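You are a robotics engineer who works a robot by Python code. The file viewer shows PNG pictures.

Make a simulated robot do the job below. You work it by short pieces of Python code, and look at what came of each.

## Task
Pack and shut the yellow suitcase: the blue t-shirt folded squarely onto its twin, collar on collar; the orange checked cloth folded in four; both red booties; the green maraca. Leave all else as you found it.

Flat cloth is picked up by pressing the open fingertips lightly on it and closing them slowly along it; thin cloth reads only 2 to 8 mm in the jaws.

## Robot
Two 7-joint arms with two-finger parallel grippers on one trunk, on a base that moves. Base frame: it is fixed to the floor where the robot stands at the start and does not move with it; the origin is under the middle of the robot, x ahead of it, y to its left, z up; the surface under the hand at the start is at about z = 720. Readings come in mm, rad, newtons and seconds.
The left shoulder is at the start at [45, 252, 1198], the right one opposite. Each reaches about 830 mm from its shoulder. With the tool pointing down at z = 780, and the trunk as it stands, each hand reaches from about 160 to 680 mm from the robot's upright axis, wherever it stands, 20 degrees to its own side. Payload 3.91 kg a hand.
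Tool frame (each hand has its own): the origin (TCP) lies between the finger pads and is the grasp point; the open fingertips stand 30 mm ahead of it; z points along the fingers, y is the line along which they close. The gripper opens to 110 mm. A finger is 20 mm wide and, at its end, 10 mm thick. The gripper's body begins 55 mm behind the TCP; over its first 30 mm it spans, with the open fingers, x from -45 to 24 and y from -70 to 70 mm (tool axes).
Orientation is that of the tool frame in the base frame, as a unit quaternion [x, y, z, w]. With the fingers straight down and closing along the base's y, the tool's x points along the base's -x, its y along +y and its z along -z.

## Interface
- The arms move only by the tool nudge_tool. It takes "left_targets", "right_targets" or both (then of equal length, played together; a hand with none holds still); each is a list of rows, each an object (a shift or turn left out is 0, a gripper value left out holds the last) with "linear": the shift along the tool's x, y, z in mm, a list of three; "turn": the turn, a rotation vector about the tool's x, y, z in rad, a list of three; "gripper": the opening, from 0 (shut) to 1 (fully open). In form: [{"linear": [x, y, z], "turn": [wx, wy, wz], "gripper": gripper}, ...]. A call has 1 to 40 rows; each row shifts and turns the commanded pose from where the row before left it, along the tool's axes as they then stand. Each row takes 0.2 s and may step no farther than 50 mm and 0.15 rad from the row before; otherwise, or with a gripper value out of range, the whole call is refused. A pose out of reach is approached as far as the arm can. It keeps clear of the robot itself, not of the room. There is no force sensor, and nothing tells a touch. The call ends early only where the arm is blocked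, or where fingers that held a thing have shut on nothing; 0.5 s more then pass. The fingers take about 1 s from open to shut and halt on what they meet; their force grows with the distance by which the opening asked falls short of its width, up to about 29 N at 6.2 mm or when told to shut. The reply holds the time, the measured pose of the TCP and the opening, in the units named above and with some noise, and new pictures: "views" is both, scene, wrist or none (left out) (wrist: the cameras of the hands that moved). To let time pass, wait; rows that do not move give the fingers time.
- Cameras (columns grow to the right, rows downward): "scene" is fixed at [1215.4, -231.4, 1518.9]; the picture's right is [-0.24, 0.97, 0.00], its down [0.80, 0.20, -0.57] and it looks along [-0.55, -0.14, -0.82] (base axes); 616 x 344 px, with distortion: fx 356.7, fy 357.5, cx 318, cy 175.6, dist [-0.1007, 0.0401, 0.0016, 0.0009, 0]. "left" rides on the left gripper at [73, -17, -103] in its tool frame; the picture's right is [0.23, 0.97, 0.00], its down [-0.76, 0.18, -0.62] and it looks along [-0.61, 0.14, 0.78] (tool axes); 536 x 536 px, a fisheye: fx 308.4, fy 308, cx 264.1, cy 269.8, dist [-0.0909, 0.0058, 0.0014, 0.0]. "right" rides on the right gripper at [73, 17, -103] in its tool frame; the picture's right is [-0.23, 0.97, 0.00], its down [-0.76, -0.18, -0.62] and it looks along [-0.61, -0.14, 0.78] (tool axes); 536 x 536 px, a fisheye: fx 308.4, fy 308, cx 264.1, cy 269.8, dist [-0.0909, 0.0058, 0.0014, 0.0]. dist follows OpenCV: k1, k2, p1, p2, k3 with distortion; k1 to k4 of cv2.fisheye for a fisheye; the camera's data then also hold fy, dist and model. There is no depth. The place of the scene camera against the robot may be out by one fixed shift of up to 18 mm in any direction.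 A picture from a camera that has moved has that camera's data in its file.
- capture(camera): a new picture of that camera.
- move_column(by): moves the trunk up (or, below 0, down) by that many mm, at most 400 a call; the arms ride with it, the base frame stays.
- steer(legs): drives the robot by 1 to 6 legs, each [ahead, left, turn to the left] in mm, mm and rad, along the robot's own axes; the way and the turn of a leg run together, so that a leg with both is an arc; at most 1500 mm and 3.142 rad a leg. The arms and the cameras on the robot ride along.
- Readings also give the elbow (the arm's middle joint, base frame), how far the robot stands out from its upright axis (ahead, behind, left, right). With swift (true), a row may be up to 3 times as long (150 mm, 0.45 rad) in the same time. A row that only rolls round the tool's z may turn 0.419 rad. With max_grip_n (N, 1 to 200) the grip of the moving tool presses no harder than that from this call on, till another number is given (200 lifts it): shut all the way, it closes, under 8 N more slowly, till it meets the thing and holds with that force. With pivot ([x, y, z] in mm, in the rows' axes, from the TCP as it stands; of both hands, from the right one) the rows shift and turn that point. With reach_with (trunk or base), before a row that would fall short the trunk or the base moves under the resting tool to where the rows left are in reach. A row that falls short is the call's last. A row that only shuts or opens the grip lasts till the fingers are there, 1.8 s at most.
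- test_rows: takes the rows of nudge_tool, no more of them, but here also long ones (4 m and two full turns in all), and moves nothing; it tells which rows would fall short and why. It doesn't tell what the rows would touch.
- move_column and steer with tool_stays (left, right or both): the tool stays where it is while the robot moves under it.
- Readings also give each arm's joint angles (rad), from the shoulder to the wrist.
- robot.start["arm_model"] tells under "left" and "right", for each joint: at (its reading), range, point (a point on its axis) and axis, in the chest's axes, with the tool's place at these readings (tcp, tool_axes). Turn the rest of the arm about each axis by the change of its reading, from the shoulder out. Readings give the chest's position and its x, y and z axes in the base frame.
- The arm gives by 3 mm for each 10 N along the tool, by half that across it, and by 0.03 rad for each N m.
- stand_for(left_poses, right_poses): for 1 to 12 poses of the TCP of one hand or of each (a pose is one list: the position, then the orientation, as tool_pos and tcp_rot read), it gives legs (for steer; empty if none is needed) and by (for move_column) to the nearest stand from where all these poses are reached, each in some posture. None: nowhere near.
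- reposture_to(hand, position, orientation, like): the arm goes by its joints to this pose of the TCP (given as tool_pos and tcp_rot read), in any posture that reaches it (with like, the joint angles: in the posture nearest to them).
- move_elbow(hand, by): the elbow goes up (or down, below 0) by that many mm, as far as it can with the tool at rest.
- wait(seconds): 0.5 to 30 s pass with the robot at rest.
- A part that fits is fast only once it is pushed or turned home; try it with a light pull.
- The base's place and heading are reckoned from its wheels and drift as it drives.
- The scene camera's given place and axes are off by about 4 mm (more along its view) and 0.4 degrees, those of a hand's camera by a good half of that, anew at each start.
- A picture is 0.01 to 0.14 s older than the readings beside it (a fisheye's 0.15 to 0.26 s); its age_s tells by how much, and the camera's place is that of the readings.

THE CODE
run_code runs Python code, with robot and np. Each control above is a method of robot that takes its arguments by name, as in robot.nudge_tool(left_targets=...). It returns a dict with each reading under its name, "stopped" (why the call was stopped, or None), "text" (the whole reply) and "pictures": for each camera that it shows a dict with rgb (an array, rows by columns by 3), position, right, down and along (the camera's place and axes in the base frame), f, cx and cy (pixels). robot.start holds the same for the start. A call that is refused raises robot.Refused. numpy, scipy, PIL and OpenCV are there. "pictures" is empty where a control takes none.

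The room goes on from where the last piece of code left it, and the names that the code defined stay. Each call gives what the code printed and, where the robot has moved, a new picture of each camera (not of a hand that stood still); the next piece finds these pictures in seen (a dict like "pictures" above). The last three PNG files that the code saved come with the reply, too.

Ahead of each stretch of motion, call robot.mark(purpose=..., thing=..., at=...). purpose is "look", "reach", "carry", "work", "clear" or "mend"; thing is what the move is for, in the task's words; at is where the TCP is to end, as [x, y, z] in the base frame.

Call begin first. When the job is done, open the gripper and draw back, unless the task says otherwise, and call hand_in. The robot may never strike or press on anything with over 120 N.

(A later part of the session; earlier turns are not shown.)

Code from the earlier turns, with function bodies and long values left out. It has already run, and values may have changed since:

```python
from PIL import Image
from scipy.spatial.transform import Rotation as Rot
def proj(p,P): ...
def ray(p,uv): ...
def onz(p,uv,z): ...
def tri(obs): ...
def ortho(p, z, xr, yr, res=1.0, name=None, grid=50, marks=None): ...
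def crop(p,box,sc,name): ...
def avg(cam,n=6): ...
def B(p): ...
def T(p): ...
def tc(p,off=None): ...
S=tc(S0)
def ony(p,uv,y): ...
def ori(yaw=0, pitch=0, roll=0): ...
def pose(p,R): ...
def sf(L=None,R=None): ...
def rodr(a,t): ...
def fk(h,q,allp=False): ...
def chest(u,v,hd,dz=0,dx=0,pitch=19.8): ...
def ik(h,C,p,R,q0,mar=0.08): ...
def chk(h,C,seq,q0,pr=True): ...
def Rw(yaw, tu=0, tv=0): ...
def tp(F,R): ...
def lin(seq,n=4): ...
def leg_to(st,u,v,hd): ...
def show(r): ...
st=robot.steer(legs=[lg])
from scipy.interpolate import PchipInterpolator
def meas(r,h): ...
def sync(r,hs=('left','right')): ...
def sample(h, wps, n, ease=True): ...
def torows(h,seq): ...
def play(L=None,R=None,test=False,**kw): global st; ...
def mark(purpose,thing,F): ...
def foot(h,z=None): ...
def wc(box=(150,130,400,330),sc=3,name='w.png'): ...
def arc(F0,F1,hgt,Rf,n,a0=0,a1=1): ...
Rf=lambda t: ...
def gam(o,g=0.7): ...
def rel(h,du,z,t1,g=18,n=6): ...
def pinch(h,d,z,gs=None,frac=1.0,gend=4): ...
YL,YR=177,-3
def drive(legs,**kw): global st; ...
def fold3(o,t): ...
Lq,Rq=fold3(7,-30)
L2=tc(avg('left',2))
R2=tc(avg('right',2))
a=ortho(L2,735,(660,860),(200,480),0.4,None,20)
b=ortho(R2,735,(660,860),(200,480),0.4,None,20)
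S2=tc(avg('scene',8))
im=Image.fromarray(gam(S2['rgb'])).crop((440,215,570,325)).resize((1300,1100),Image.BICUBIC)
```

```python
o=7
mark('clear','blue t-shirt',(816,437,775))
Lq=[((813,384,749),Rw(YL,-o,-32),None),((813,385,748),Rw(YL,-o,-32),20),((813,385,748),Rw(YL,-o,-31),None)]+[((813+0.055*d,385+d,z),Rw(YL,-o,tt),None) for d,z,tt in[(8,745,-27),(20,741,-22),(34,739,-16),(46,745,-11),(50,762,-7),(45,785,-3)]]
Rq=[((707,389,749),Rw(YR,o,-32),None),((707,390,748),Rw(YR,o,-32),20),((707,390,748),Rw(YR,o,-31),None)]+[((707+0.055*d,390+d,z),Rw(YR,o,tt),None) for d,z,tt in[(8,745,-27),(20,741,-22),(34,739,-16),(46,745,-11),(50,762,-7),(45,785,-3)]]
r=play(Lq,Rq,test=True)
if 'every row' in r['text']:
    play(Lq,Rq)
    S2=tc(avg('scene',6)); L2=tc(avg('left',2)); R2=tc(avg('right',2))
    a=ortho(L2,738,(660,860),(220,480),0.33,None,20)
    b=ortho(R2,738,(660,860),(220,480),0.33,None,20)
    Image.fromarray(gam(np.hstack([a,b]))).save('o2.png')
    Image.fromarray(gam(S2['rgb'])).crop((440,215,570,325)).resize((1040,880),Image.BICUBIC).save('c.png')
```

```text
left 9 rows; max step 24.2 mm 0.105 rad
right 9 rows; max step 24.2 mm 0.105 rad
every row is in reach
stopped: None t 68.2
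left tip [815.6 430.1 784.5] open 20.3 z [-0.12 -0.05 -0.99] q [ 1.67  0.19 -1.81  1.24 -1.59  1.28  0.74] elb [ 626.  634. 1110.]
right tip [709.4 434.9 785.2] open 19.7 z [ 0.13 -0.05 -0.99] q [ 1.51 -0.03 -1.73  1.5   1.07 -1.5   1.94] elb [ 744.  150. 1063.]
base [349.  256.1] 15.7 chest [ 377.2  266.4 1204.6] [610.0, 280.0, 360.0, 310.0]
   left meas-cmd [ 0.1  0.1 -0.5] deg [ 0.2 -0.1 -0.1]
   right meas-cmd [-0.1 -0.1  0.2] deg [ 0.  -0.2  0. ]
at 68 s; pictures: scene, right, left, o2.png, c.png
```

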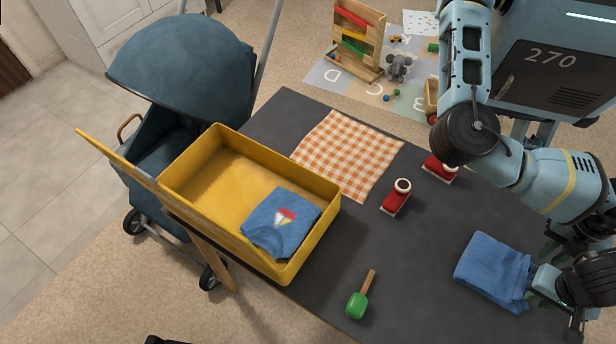

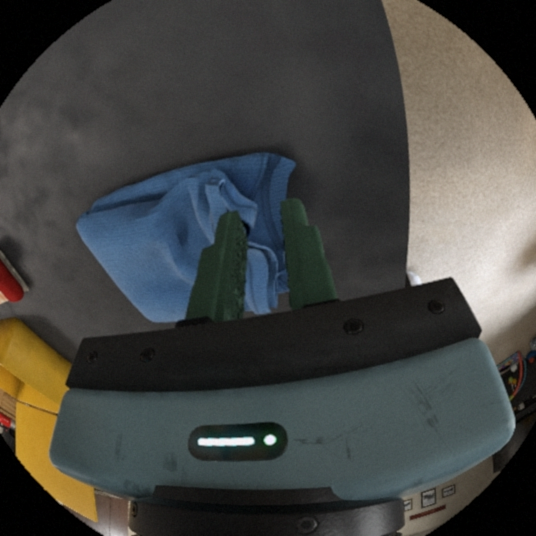

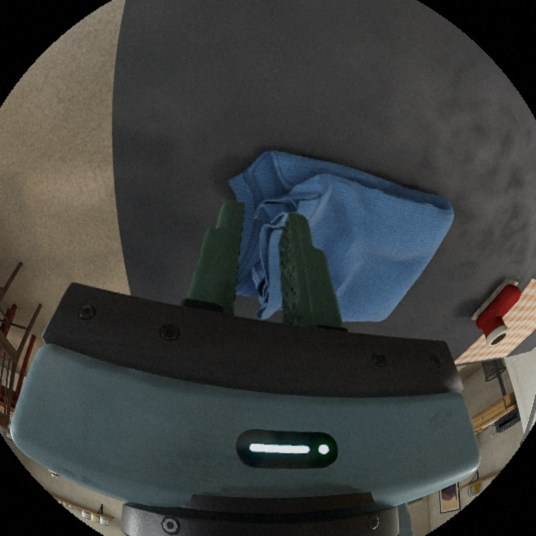

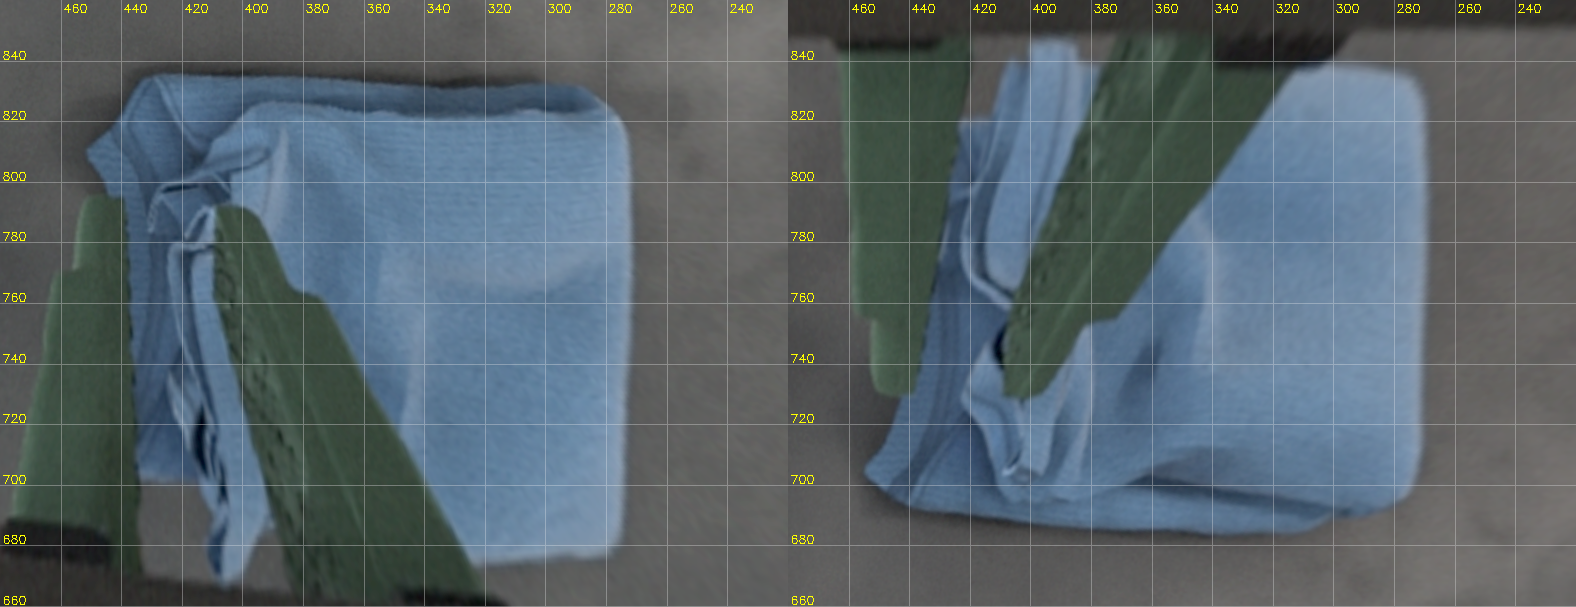

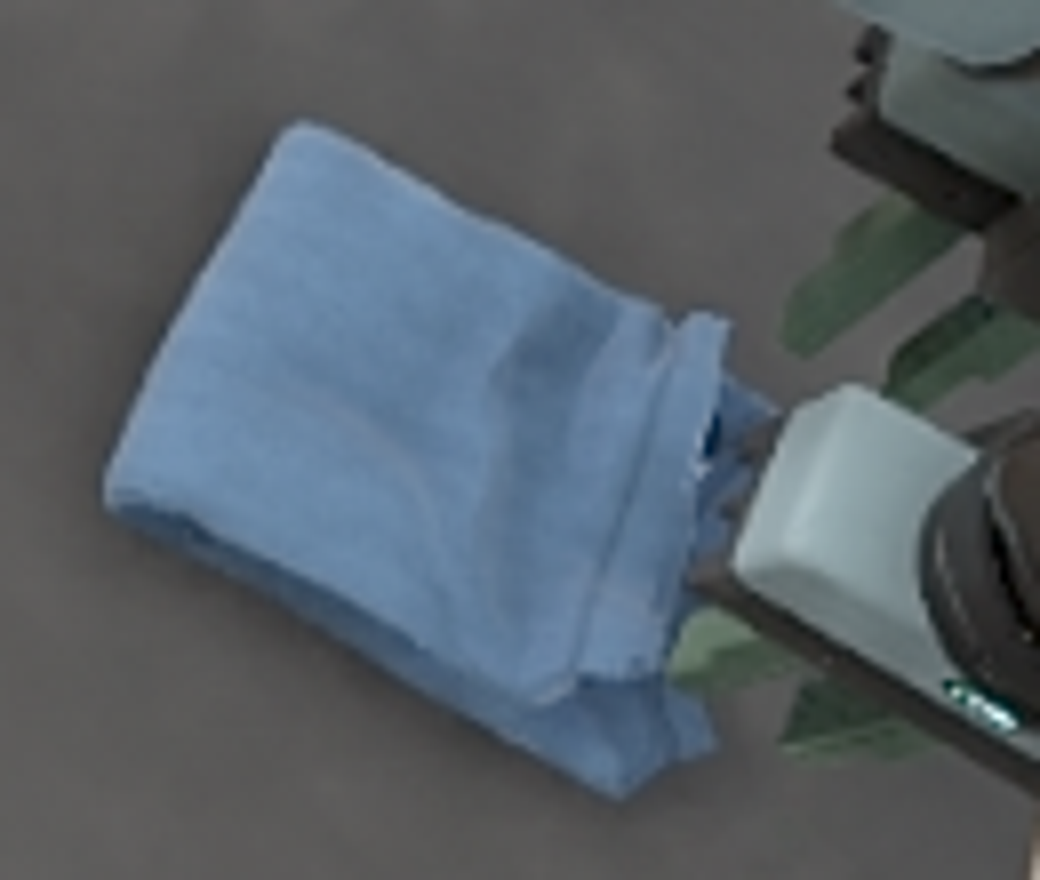

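```python
o=9
mark('work','blue t-shirt',(800,412,729))
Lq=sample('left',[(0.35,(803,410,775),Rw(YL,-o,0),14),(0.7,(801,411,745),Rw(YL,-o,0),14),(1,(801,413,728),Rw(YL,-o,0),14)],7)
Rq=sample('right',[(0.35,(715,408,775),Rw(YR,o,0),14),(0.7,(717,408,745),Rw(YR,o,0),14),(1,(717,410,728),Rw(YR,o,0),14)],7)
Lq+=[Lq[-1]]; Rq+=[Rq[-1]]
r=play(Lq,Rq,test=True)
if 'every row' in r['text']:
    play(Lq,Rq)
```

```text
left 8 rows; max step 17.2 mm 0.025 rad
right 8 rows; max step 17.2 mm 0.025 rad
every row is in reach
stopped: None t 69.9
left tip [801.4 412.6 730.1] open 14.5 z [-0.15 -0.   -0.99] q [ 1.58  0.09 -1.86  1.11 -1.63  1.25  0.73] elb [ 627.  600. 1079.]
right tip [716.5 409.7 729.6] open 12.8 z [ 0.16 -0.   -0.99] q [ 1.44  0.05 -1.81  1.52  0.93 -1.37  1.96] elb [ 742.  122. 1037.]
base [349.  256.1] 15.7 chest [ 376.8  266.3 1204.8] [600.0, 280.0, 330.0, 310.0]
   left meas-cmd [ 0.4 -0.4  2.1] deg [-0.3 -0.2 -0.1]
   right meas-cmd [-0.5 -0.3  1.6] deg [-0.1 -0.3 -0.2]
at 70 s; pictures: scene, right, left
```

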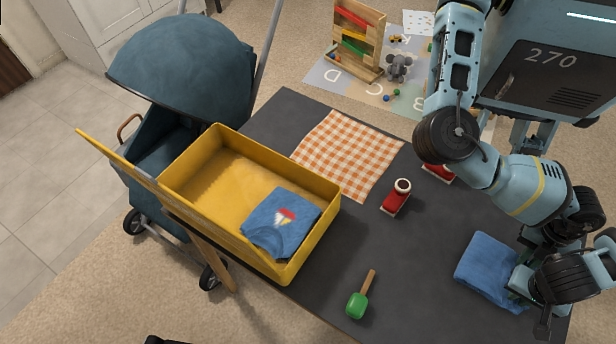

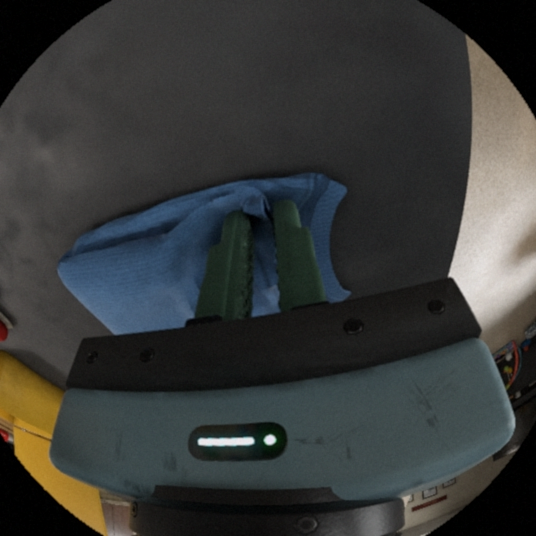

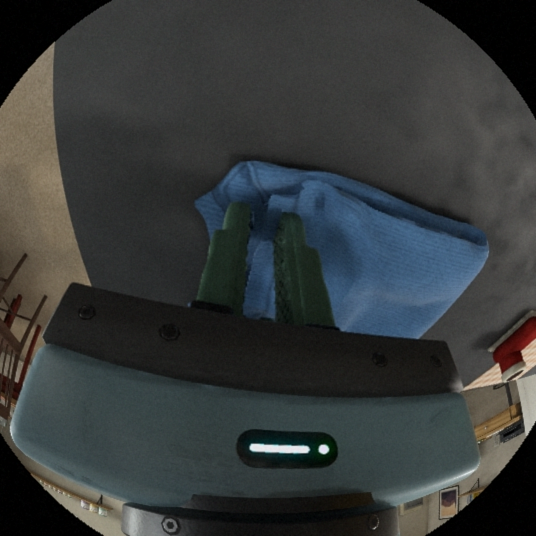

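```python
mark('reach','blue t-shirt',(811,283,724))
Lq=sample('left',[(0.28,(802,405,772),Rw(YL,-8,0),20),(0.8,(810,290,778),Rw(179,-4,0),33),(1,(811,283,765),Rw(179,-3,0),33)],11)
Rq=sample('right',[(0.28,(716,402,772),Rw(YR,8,0),20),(0.8,(708,290,778),Rw(-1,4,0),33),(1,(707,283,765),Rw(-1,3,0),33)],11)
r=play(Lq,Rq,test=True)
if 'every row' in r['text']:
    play(Lq,Rq)
    S2=tc(avg('scene',6)); L2=tc(avg('left',2)); R2=tc(avg('right',2))
    a=ortho(L2,735,(660,860),(220,480),0.33,None,20,foot('left'))
    b=ortho(R2,735,(660,860),(220,480),0.33,None,20,foot('right'))
    Image.fromarray(gam(np.hstack([a,b]))).save('o2.png')
    Image.fromarray(gam(S2['rgb'])).crop((440,215,570,325)).resize((1040,880),Image.BICUBIC).save('c.png')
```

```text
left 11 rows; max step 34.5 mm 0.018 rad
right 11 rows; max step 33.6 mm 0.018 rad
every row is in reach
stopped: None t 72.8
left tip [811.4 282.9 765. ] open 32.5 z [-0.05 -0.01 -1.  ] q [ 1.6  -0.18 -1.84  1.03 -1.69  1.26  0.98] elb [ 643.  512. 1091.]
right tip [706.6 282.9 765.1] open 32.8 z [ 0.05 -0.   -1.  ] q [ 1.5   0.45 -1.81  1.97  1.   -1.38  1.93] elb [ 767.   -6. 1064.]
base [349.  256.1] 15.7 chest [ 377.2  266.5 1205. ] [560.0, 280.0, 320.0, 430.0]
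   left meas-cmd [ 0.4 -0.1  0. ] deg [-0.3 -0.2  0. ]
   right meas-cmd [-0.4 -0.1  0.1] deg [-0.2  0.2 -0.1]
at 73 s; pictures: scene, right, left, o2.png, c.png
```

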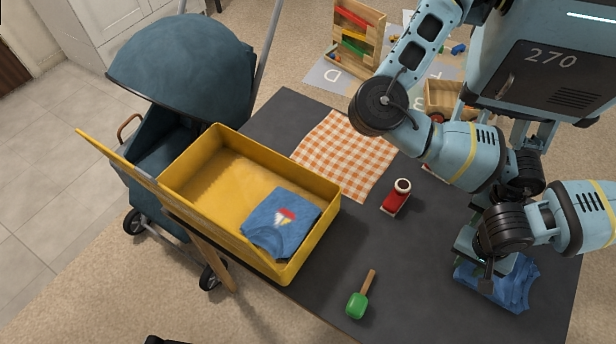

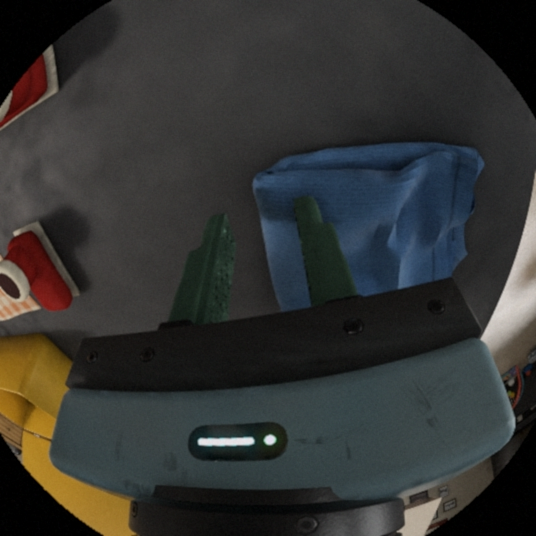

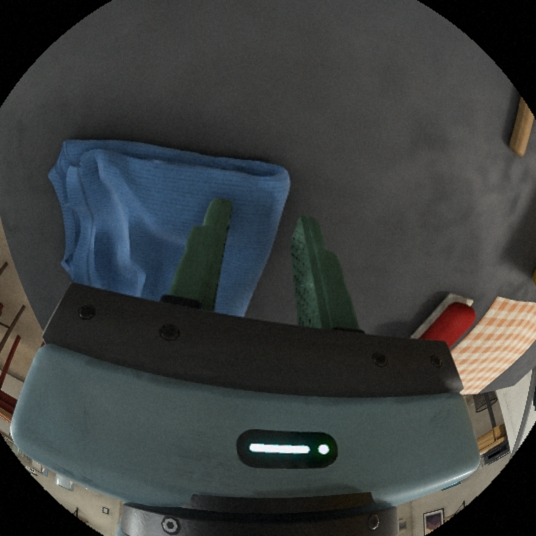

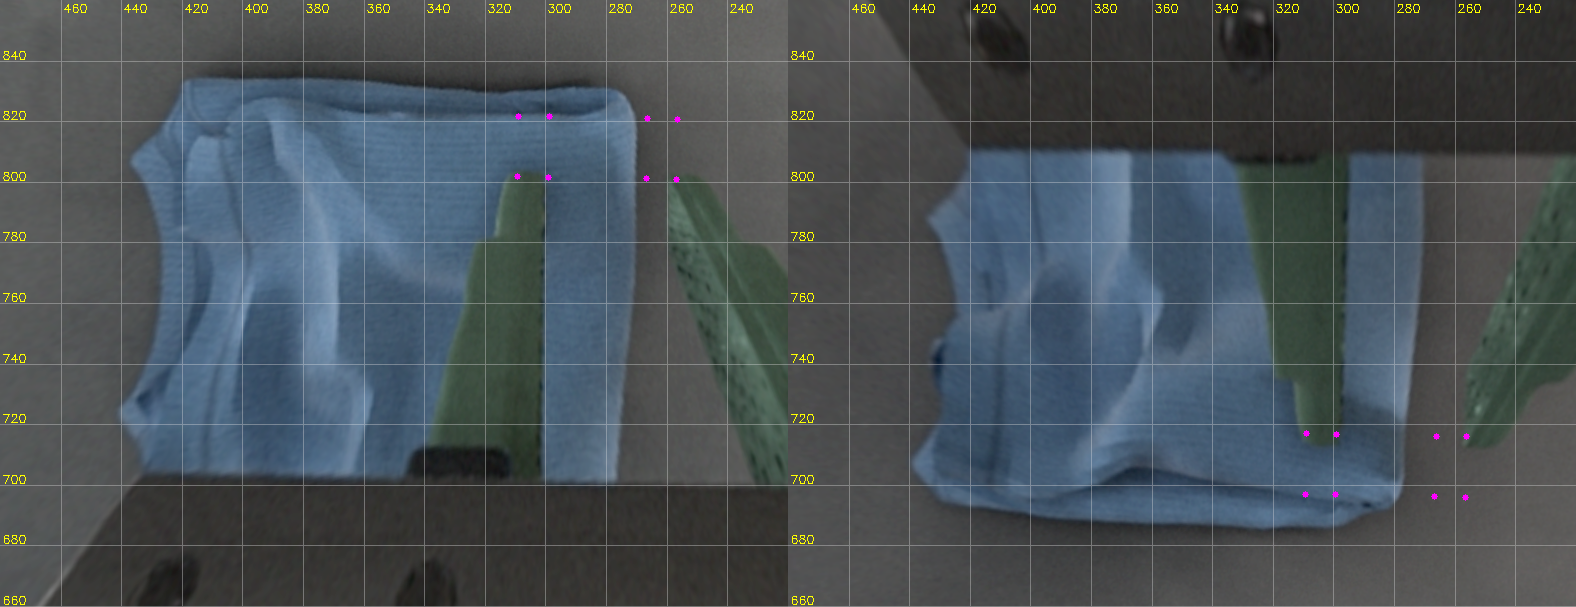

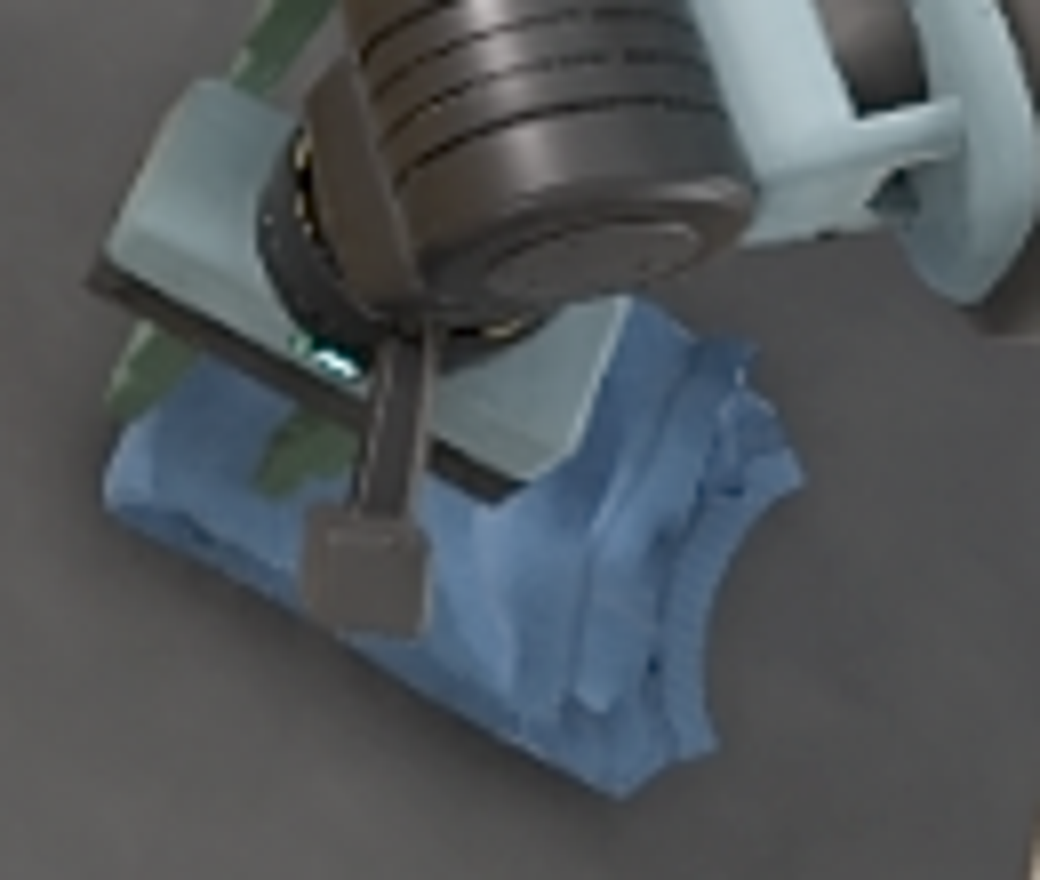

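```python
play(sample('left',[(0.4,(810,283,748),Rw(179,-3,0),None),(1,(810,283,723),Rw(179,-3,0),None)],6),sample('right',[(0.4,(710,289,748),Rw(-1,3,0),None),(1,(710,289,723),Rw(-1,3,0),None)],6))
wc((150,100,400,330),3)
```

```text
stopped: None t 74.3
left tip [810.  282.4 727.6] open 32.5 z [-0.05  0.   -1.  ] q [ 1.52 -0.23 -1.87  0.91 -1.71  1.21  0.92] elb [ 634.  495. 1069.]
right tip [709.5 290.  728.1] open 32.5 z [ 0.05  0.   -1.  ] q [ 1.45  0.41 -1.84  1.86  0.95 -1.3   1.9 ] elb [ 761.    4. 1048.]
base [349.  256.1] 15.7 chest [ 375.8  266.2 1205.3] [560.0, 280.0, 320.0, 420.0]
   left meas-cmd [ 0.  -0.6  4.6] deg [ 0.  -0.2 -0. ]
   right meas-cmd [-0.5  1.   5.1] deg [ 0.2  0.  -0. ]
at 74 s; pictures: scene, right, left, w.png
```

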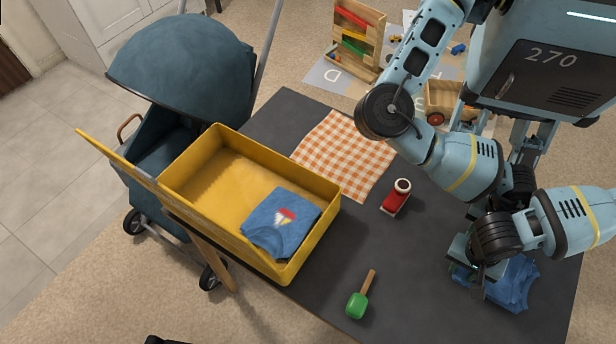

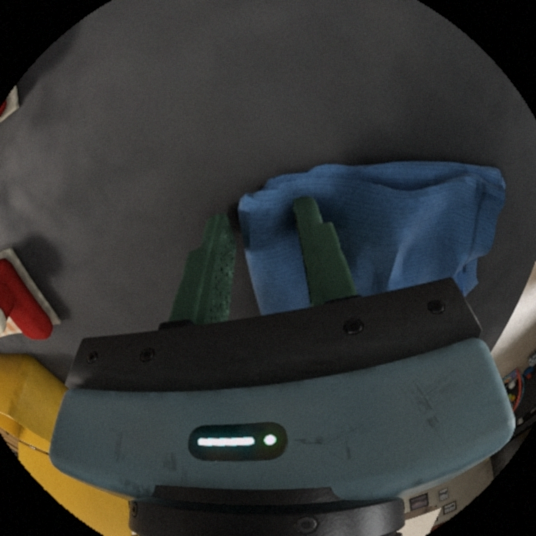

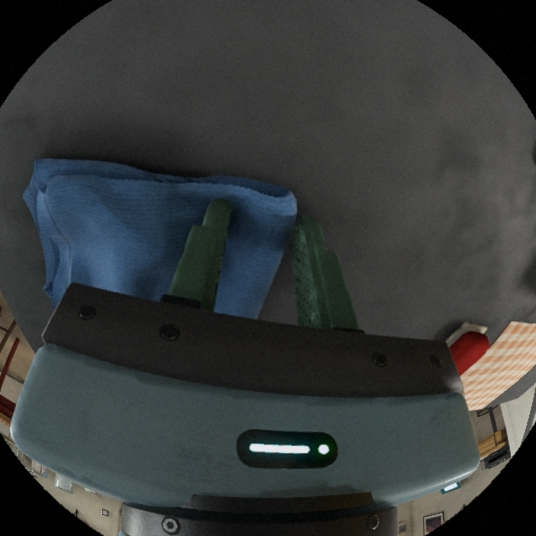

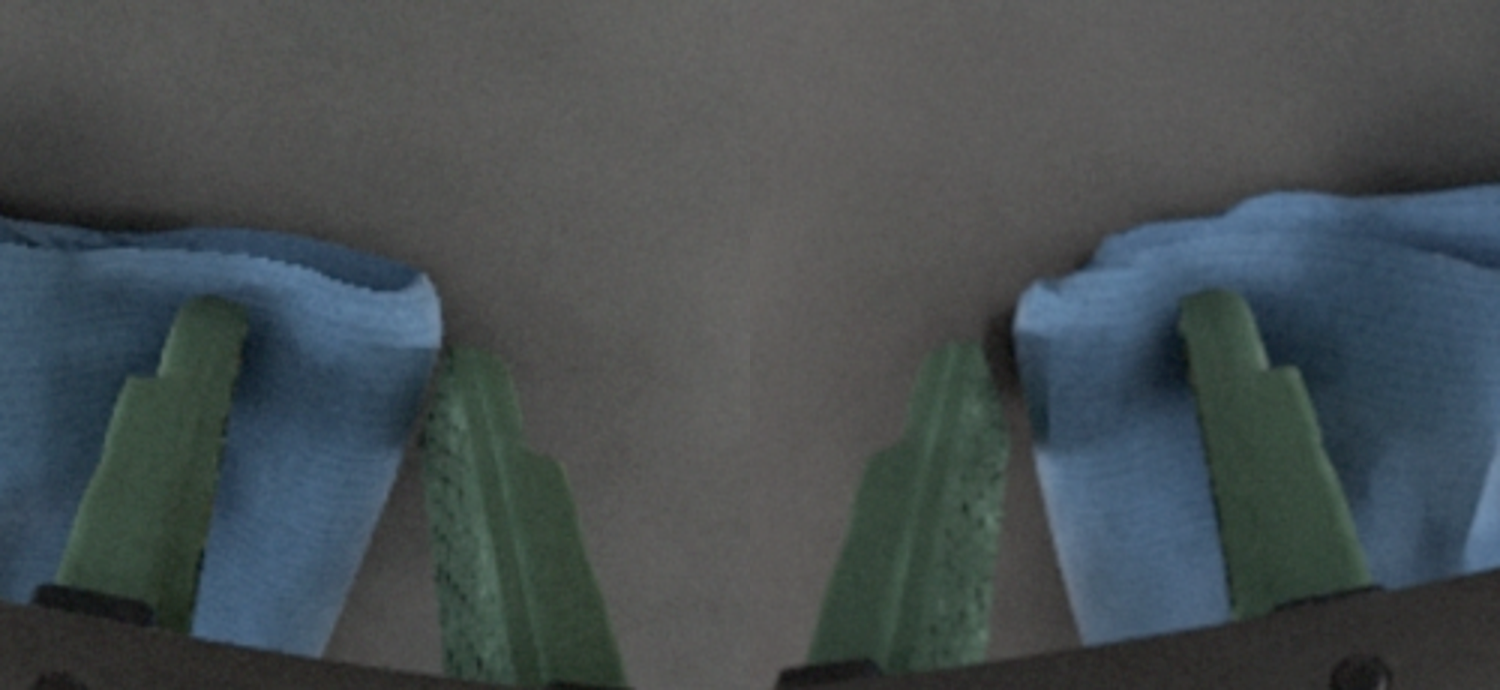

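```python
gs=[28.5,24.5,20.5,16.5,13,0]
mark('work','blue t-shirt',(810,293,727))
play(pinch('left',(0,1,0),725,gs,frac=0.8,gend=8),pinch('right',(0,1,0),725.3,gs,frac=0.8,gend=8))
wc((150,100,400,330),3)
```

```text
stopped: None t 80.9
left tip [809.8 290.5 728.9] open 8.1 z [-0.05 -0.   -1.  ] q [ 1.54 -0.2  -1.87  0.94 -1.71  1.21  0.92] elb [ 636.  505. 1070.]
right tip [709.6 298.7 729. ] open 7.2 z [ 0.06 -0.   -1.  ] q [ 1.45  0.38 -1.84  1.84  0.96 -1.32  1.91] elb [ 761.   13. 1046.]
base [349.  256.1] 15.7 chest [ 376.3  266.2 1204.8] [560.0, 280.0, 320.0, 410.0]
   left meas-cmd [-0.2 -2.5  3.9] deg [-0.1 -0.1 -0.1]
   right meas-cmd [-0.4 -0.3  3.7] deg [-0.2 -0.3  0.1]
at 81 s; pictures: scene, right, left, w.png
```

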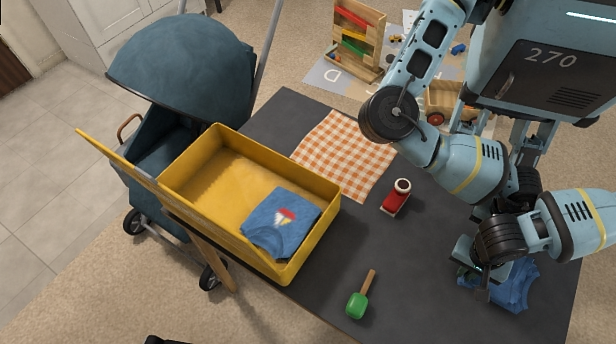

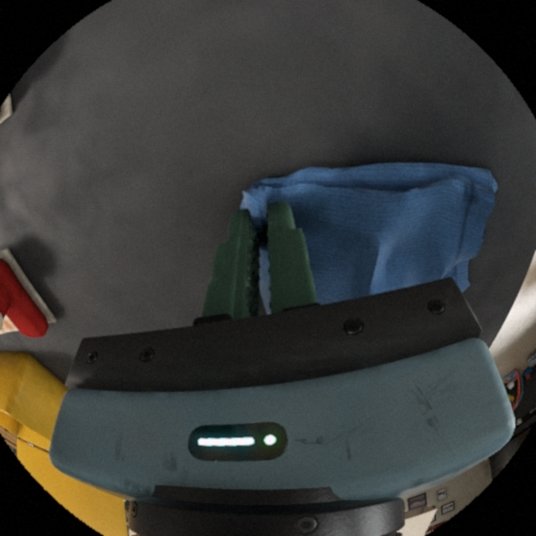

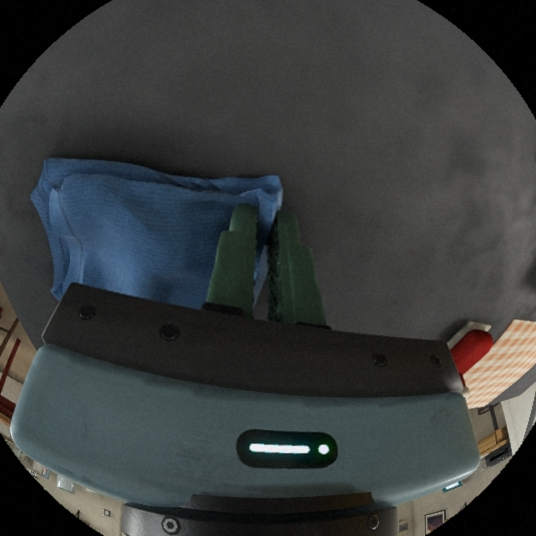

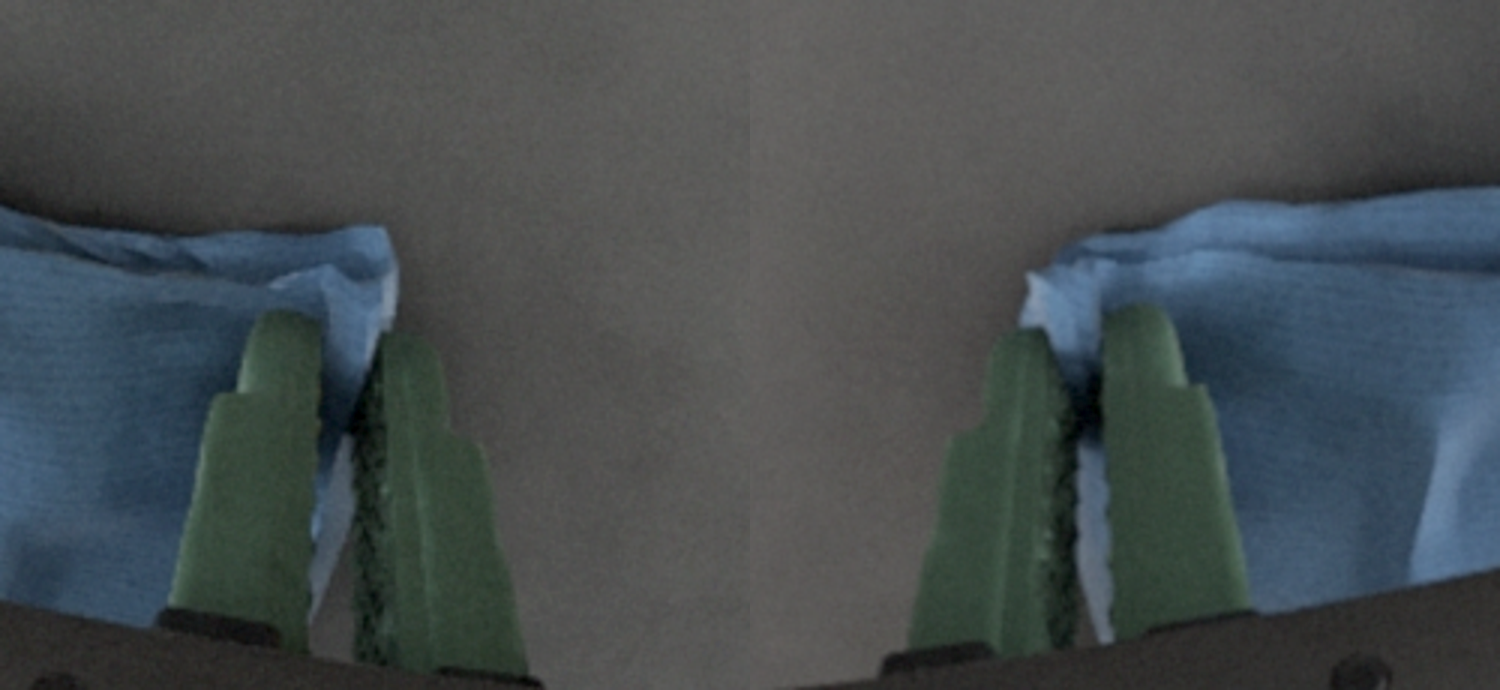

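```python
def onv(p,uv,v):
    d=ray(p,uv); t=(v-p['position'][1])/d[1]; return p['position']+t*d
for uv in[(175,14),(150,24),(120,50),(106,74),(160,104),(200,120)]: print(uv,[onv(S,uv,v).round() for v in(-540,-730,-900)])
Image.fromarray(gam(ortho(S,737,(780,1080),(-300,0),0.3,None,20))).save('o.png')
qL=np.array(st['left_joint angles']);qR=np.array(st['right_joint angles'])
def pair(c,z,yaw,tilt,o=4,half=50.3):
    # packet carried by both hands: c centre of the two pinches, yaw 0 = as placed (print toward +u)
    Rz=Rot.from_euler('z',yaw,degrees=True).as_matrix(); c=np.array([c[0],c[1],z],float)
    return (c+Rz@[0,half,0],Rz@Rw(270+4,tilt,-o)),(c+Rz@[0,-half,0],Rz@Rw(90+4-0,tilt,o))
for (u,v,hd) in((365,0,0),(365,-40,8),(360,-70,15),(365,-40,0)):
    print(u,v,hd);C=chest(u,v,hd)
    P=[pair((800,-142),1010,0,15),pair((1015,-142),900,0,30),pair((930,-142),820,0,30),pair((865,-142),762,0,15)]
    chk('left',C,[tp(*p[0]) for p in P],np.array([1.7,0.1,-1.4,1.2,-2,1.3,2.2]))
    chk('right',C,[tp(*p[1]) for p in P],np.array([1.5,0.5,-1.3,1.8,1,-1.5,0]))
```

```text
(175, 14) [array([ 752., -540., 1074.]), array([ 623., -730.,  952.]), array([ 508., -900.,  842.])]
(150, 24) [array([ 823., -540., 1087.]), array([ 713., -730.,  968.]), array([ 615., -900.,  862.])]
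(120, 50) [array([ 913., -540., 1075.]), array([ 828., -730.,  953.]), array([ 752., -900.,  844.])]
(106, 74) [array([ 965., -540., 1048.]), array([ 894., -730.,  919.]), array([ 831., -900.,  803.])]
(160, 104) [array([ 883., -540.,  893.]), array([ 790., -730.,  720.]), array([ 706., -900.,  566.])]
(200, 120) [array([ 789., -540.,  749.]), array([ 670., -730.,  537.]), array([ 563., -900.,  348.])]
365 0 0
l [ 792.3  -89.6 1038.9] err 15.7 6.2 [ 1.48 -0.07 -1.06  1.66 -2.27  1.93  2.92] elbow [ 712.  203. 1073.]
l [1000.   -89.6  925.9] err 0.0 0.0 [ 1.54 -0.19 -1.23  0.86 -2.51  1.27  2.64] elbow [ 710.  163. 1091.]
l [915.  -89.6 845.9] err 0.0 0.0 [ 1.34 -0.06 -1.35  1.21 -2.67  1.34  2.88] elbow [ 687.  202. 1024.]
l [857.3 -89.6 790.9] err 0.0 0.0 [ 1.25 -0.07 -1.32  1.18 -2.51  1.39  2.83] elbow [669. 198. 999.]
r [ 792.3 -194.4 1038.9] err 0.0 0.0 [ 1.65  0.87 -1.18  2.21  1.31 -1.68 -0.38] elbow [ 638. -488. 1146.]
r [1000.  -194.4  925.9] err 0.0 0.0 [ 1.56  0.61 -1.34  1.48  0.91 -1.17 -0.74] elbow [ 680. -418. 1102.]
r [ 915.  -194.4  845.9] err 0.0 0.0 [ 1.36  0.73 -1.4   1.75  0.69 -1.13 -0.52] elbow [ 637. -451. 1061.]
r [ 857.3 -194.4  790.9] err 0.0 0.0 [ 1.31  0.72 -1.43  1.73  0.88 -1.19 -0.57] elbow [ 630. -449. 1047.]
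365 -40 8
l [ 792.3  -89.6 1038.9] err 5.6 2.3 [ 1.52 -0.11 -1.11  1.66 -2.23  1.93  2.92] elbow [ 684.  197. 1084.]
l [1000.   -89.6  925.9] err 0.0 0.0 [ 1.57 -0.29 -1.26  0.74 -2.45  1.19  2.53] elbow [ 680.  135. 1101.]
l [915.  -89.6 845.9] err 0.0 0.0 [ 1.36 -0.12 -1.39  1.16 -2.62  1.27  2.79] elbow [ 658.  185. 1030.]
l [857.3 -89.6 790.9] err 0.0 0.0 [ 1.27 -0.13 -1.37  1.14 -2.47  1.35  2.73] elbow [ 642.  182. 1006.]
r [ 792.3 -194.4 1038.9] err 0.0 0.0 [ 1.64  0.93 -1.17  2.32  1.31 -1.71 -0.21] elbow [ 689. -503. 1149.]
r [1000.  -194.4  925.9] err 0.0 0.0 [ 1.53  0.74 -1.35  1.63  0.87 -1.22 -0.58] elbow [ 715. -451. 1105.]
r [ 915.  -194.4  845.9] err 0.0 0.0 [ 1.34  0.83 -1.41  1.86  0.63 -1.19 -0.35] elbow [ 680. -477. 1067.]
r [ 857.3 -194.4  790.9] err 0.0 0.0 [ 1.28  0.81 -1.44  1.84  0.83 -1.21 -0.39] elbow [ 673. -474. 1052.]
360 -70 15
l [ 792.3  -89.6 1038.9] err 0.0 0.0 [ 1.63 -0.12 -1.22  1.62 -2.11  1.83  2.92] elbow [ 658.  200. 1114.]
l [1000.   -89.6  925.9] err 10.9 2.4 [ 1.69 -0.32 -1.57  0.72 -2.13  1.01  2.53] elbow [ 657.  132. 1129.]
l [915.  -89.6 845.9] err 0.0 0.0 [ 1.56 -0.2  -1.69  1.06 -2.33  1.07  2.84] elbow [ 648.  169. 1082.]
l [857.3 -89.6 790.9] err 0.0 0.0 [ 1.46 -0.2  -1.68  1.04 -2.16  1.16  2.75] elbow [ 636.  167. 1055.]
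r [ 792.3 -194.4 1038.9] err 0.0 0.0 [ 1.63  1.   -1.16  2.38  1.32 -1.73 -0.09] elbow [ 725. -508. 1152.]
r [1000.  -194.4  925.9] err 0.0 0.0 [ 1.51  0.85 -1.34  1.72  0.85 -1.24 -0.47] elbow [ 742. -469. 1110.]
r [ 915.  -194.4  845.9] err 0.0 0.0 [ 1.32  0.91 -1.41  1.94  0.6  -1.22 -0.23] elbow [ 713. -490. 1074.]
r [ 857.3 -194.4  790.9] err 0.0 0.0 [ 1.25  0.89 -1.44  1.9   0.8  -1.21 -0.27] elbow [ 706. -487. 1058.]
365 -40 0
l [ 792.3  -89.6 1038.9] err 16.2 6.8 [ 1.48  0.06 -1.06  1.79 -2.21  1.93  2.92] elbow [ 715.  205. 1069.]
l [1000.   -89.6  925.9] err 0.0 0.0 [ 1.52 -0.05 -1.22  1.03 -2.5   1.31  2.65] elbow [ 715.  167. 1079.]
l [915.  -89.6 845.9] err 0.0 0.0 [ 1.32  0.06 -1.33  1.34 -2.66  1.36  2.87] elbow [ 687.  202. 1016.]
l [857.3 -89.6 790.9] err 0.0 0.0 [ 1.23  0.05 -1.31  1.32 -2.5   1.41  2.82] elbow [669. 199. 992.]
r [ 792.3 -194.4 1038.9] err 0.0 0.0 [ 1.67  0.74 -1.21  2.19  1.28 -1.71 -0.29] elbow [ 665. -496. 1144.]
r [1000.  -194.4  925.9] err 0.0 0.0 [ 1.58  0.52 -1.38  1.46  0.89 -1.19 -0.67] elbow [ 694. -433. 1104.]
r [ 915.  -194.4  845.9] err 0.0 0.0 [ 1.4   0.63 -1.44  1.72  0.67 -1.17 -0.44] elbow [ 656. -465. 1059.]
r [ 857.3 -194.4  790.9] err 0.0 0.0 [ 1.33  0.62 -1.47  1.7   0.86 -1.22 -0.5 ] elbow [ 648. -463. 1042.]
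at 81 s; pictures: o.png
```

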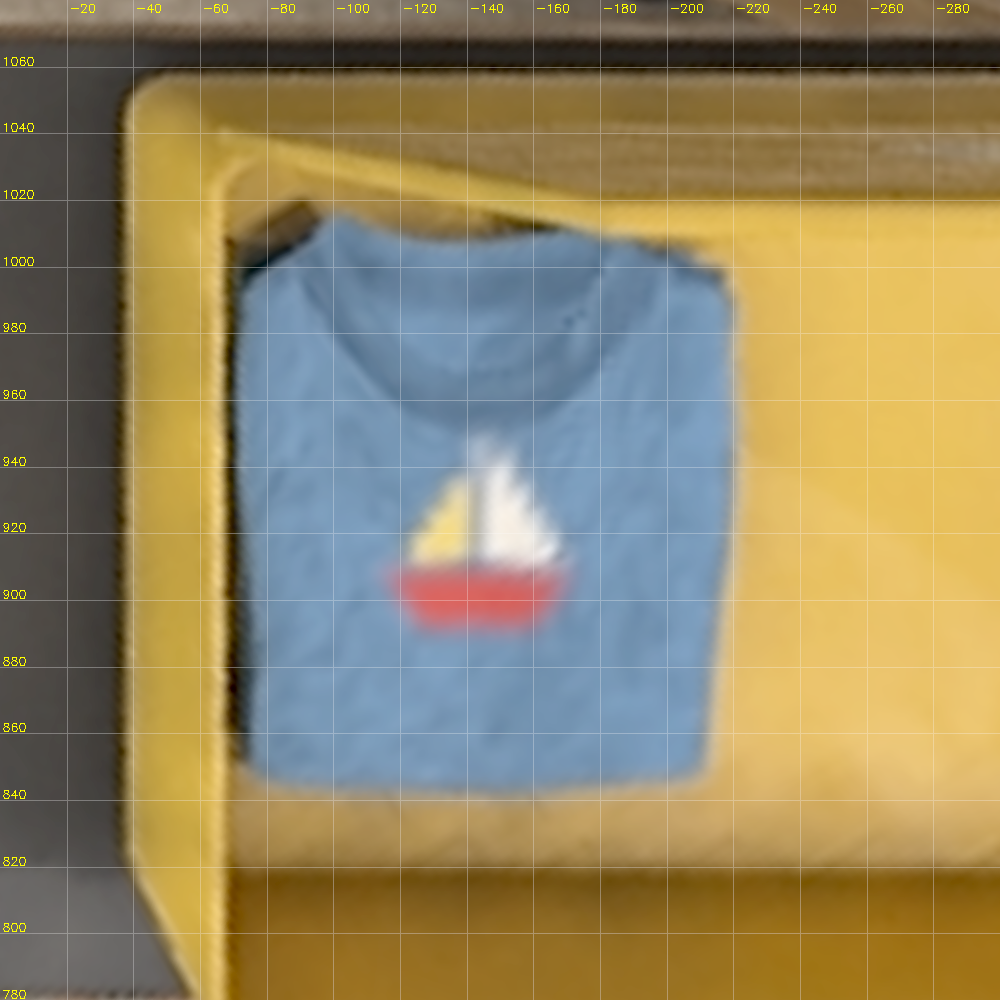

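```python
def pair(c,z,yaw,tilt,o=4,half=50.2,yl=270,yr=92):
    Rz=Rot.from_euler('z',yaw,degrees=True).as_matrix(); c=np.array([c[0],c[1],z],float)
    return (c+Rz@[0,half,0],Rz@Rw(yl,tilt,-o)),(c+Rz@[0,-half,0],Rz@Rw(yr,tilt,o))
def pairpath(keys,n,ease=True):
    # keys: s, u, v, z, yaw, tilt, o, yl
    K=np.array(keys,float); f=PchipInterpolator(K[:,0],K[:,1:]); Lq=[];Rq=[]
    for k in range(1,n+1):
        t=k/n
        if ease: t=0.6*t+0.4*(0.5-0.5*np.cos(np.pi*t))
        u,v,z,yaw,tilt,o,yl=f(t); a,b=pair((u,v),z,yaw,tilt,o,yl=yl)
        Lq.append((a[0],a[1],None));Rq.append((b[0],b[1],None))
    return Lq,Rq
keys=[(0,760,296,726,-93.4,0,3,272.4),(0.15,762,312,790,-93.4,0,4,272.4),(0.36,770,335,895,-91,0,6,272),(0.68,815,300,970,-40,10,7,270),(1,860,245,1003,13.7,22,6,268)]
Lq,Rq=pairpath(keys,30)
r=play(Lq,Rq,test=True)
C=chest(349,256,15.7)
chk('left',C,[tp(a,b) for a,b,_ in Lq[::4]+Lq[-1:]],qL);chk('right',C,[tp(a,b) for a,b,_ in Rq[::4]+Rq[-1:]],qR)
```

```text
left 30 rows; max step 21.0 mm 0.143 rad
right 30 rows; max step 20.8 mm 0.148 rad
every row is in reach
l [811.8 295.2 764.4] err 0.0 0.0 [ 1.55 -0.18 -1.86  0.94 -1.7   1.22  0.9 ] elbow [ 631.  505. 1074.]
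l [813.7 306.4 809.4] err 0.0 0.0 [ 1.64 -0.12 -1.83  1.08 -1.66  1.29  0.94] elbow [ 640.  529. 1100.]
l [818.1 324.9 879.9] err 0.0 0.0 [ 1.76 -0.04 -1.76  1.2  -1.58  1.4   0.97] elbow [ 646.  558. 1140.]
l [828.4 336.  942.9] err 0.0 0.0 [ 1.85 -0.   -1.68  1.22 -1.5   1.49  1.02] elbow [ 648.  570. 1172.]
l [843.8 344.8 982.8] err 0.0 0.0 [ 1.89  0.09 -1.61  1.28 -1.46  1.43  1.45] elbow [ 642.  599. 1186.]
l [ 845.1  341.4 1007.2] err 0.0 0.0 [ 1.92  0.17 -1.59  1.45 -1.56  1.31  2.03] elbow [ 634.  625. 1197.]
l [ 840.9  323.8 1022.7] err 0.0 0.0 [ 1.95  0.15 -1.6   1.58 -1.73  1.29  2.57] elbow [ 636.  621. 1209.]
l [ 837.1  299.9 1029.9] err 0.0 0.0 [ 1.79  0.05 -1.41  1.6  -2.04  1.56  2.92] elbow [ 644.  588. 1162.]
l [ 836.5  294.2 1030.7] err 0.0 0.0 [ 1.67 -0.   -1.28  1.59 -2.2   1.71  2.92] elbow [ 641.  569. 1125.]
r [708.4 301.3 764.4] err 0.0 0.0 [ 1.46  0.36 -1.82  1.82  0.98 -1.32  1.9 ] elbow [ 756.   14. 1049.]
r [709.5 312.6 809.4] err 0.0 0.0 [ 1.53  0.35 -1.77  1.89  1.05 -1.41  1.93] elbow [ 766.   21. 1070.]
r [712.4 329.8 879.9] err 0.0 0.0 [ 1.64  0.32 -1.69  1.95  1.17 -1.52  1.95] elbow [ 778.   35. 1105.]
r [721.5 330.7 942.9] err 0.0 0.0 [ 1.75  0.33 -1.61  2.    1.29 -1.6   1.86] elbow [ 786.   35. 1143.]
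r [751.8 289.1 982.8] err 0.0 0.0 [ 1.86  0.46 -1.6   2.07  1.36 -1.62  1.3 ] elbow [ 789.   -7. 1180.]
r [ 790.4  248.6 1007.2] err 0.0 0.0 [ 1.94  0.61 -1.62  2.12  1.34 -1.58  0.7 ] elbow [ 781.  -58. 1204.]
r [ 826.2  217.4 1022.7] err 0.0 0.0 [ 1.99  0.76 -1.63  2.15  1.29 -1.48  0.19] elbow [ 764. -105. 1215.]
r [ 855.8  194.8 1029.9] err 0.0 0.0 [ 2.    0.89 -1.64  2.13  1.27 -1.35 -0.24] elbow [ 746. -142. 1215.]
r [ 861.8  190.5 1030.7] err 0.0 0.0 [ 2.    0.91 -1.64  2.12  1.27 -1.32 -0.33] elbow [ 742. -149. 1214.]
at 81 s; pictures: scene
```

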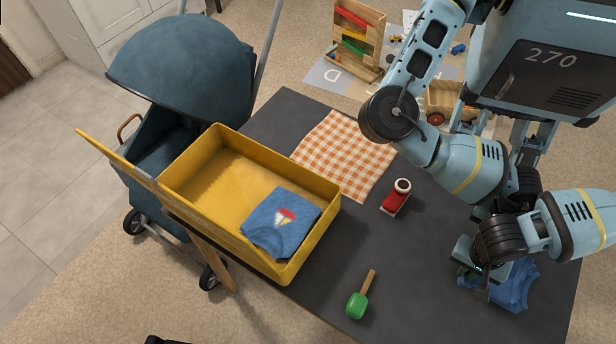

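```python
mark('carry','blue t-shirt',(865,-92,762))
play(Lq[:12],Rq[:12])
S2=tc(avg('scene',4))
Image.fromarray(gam(S2['rgb'])).crop((430,170,616,344)).resize((1116,1044),Image.BICUBIC).save('c.png')
wc((100,80,440,340),2)
```

```text
stopped: None t 83.7
left tip [821.2 334.4 901. ] open 7.8 z [-0.11 -0.   -0.99] q [ 1.85 -0.01 -1.72  1.26 -1.5   1.47  1.01] elb [ 654.  573. 1170.]
right tip [720.9 336.2 900.8] open 6.4 z [ 0.1  -0.   -0.99] q [ 1.72  0.32 -1.62  2.01  1.26 -1.6   1.95] elb [ 791.   43. 1132.]
base [349.  256.2] 15.7 chest [ 377.5  266.9 1204.5] [590.0, 280.0, 310.0, 380.0]
   left meas-cmd [-0.3 -0.1  0.1] deg [-0.1  0.1 -0.3]
   right meas-cmd [-0.1  1.  -0.1] deg [-0.1  0.1 -0. ]
at 85 s; pictures: scene, right, left, c.png, w.png
```

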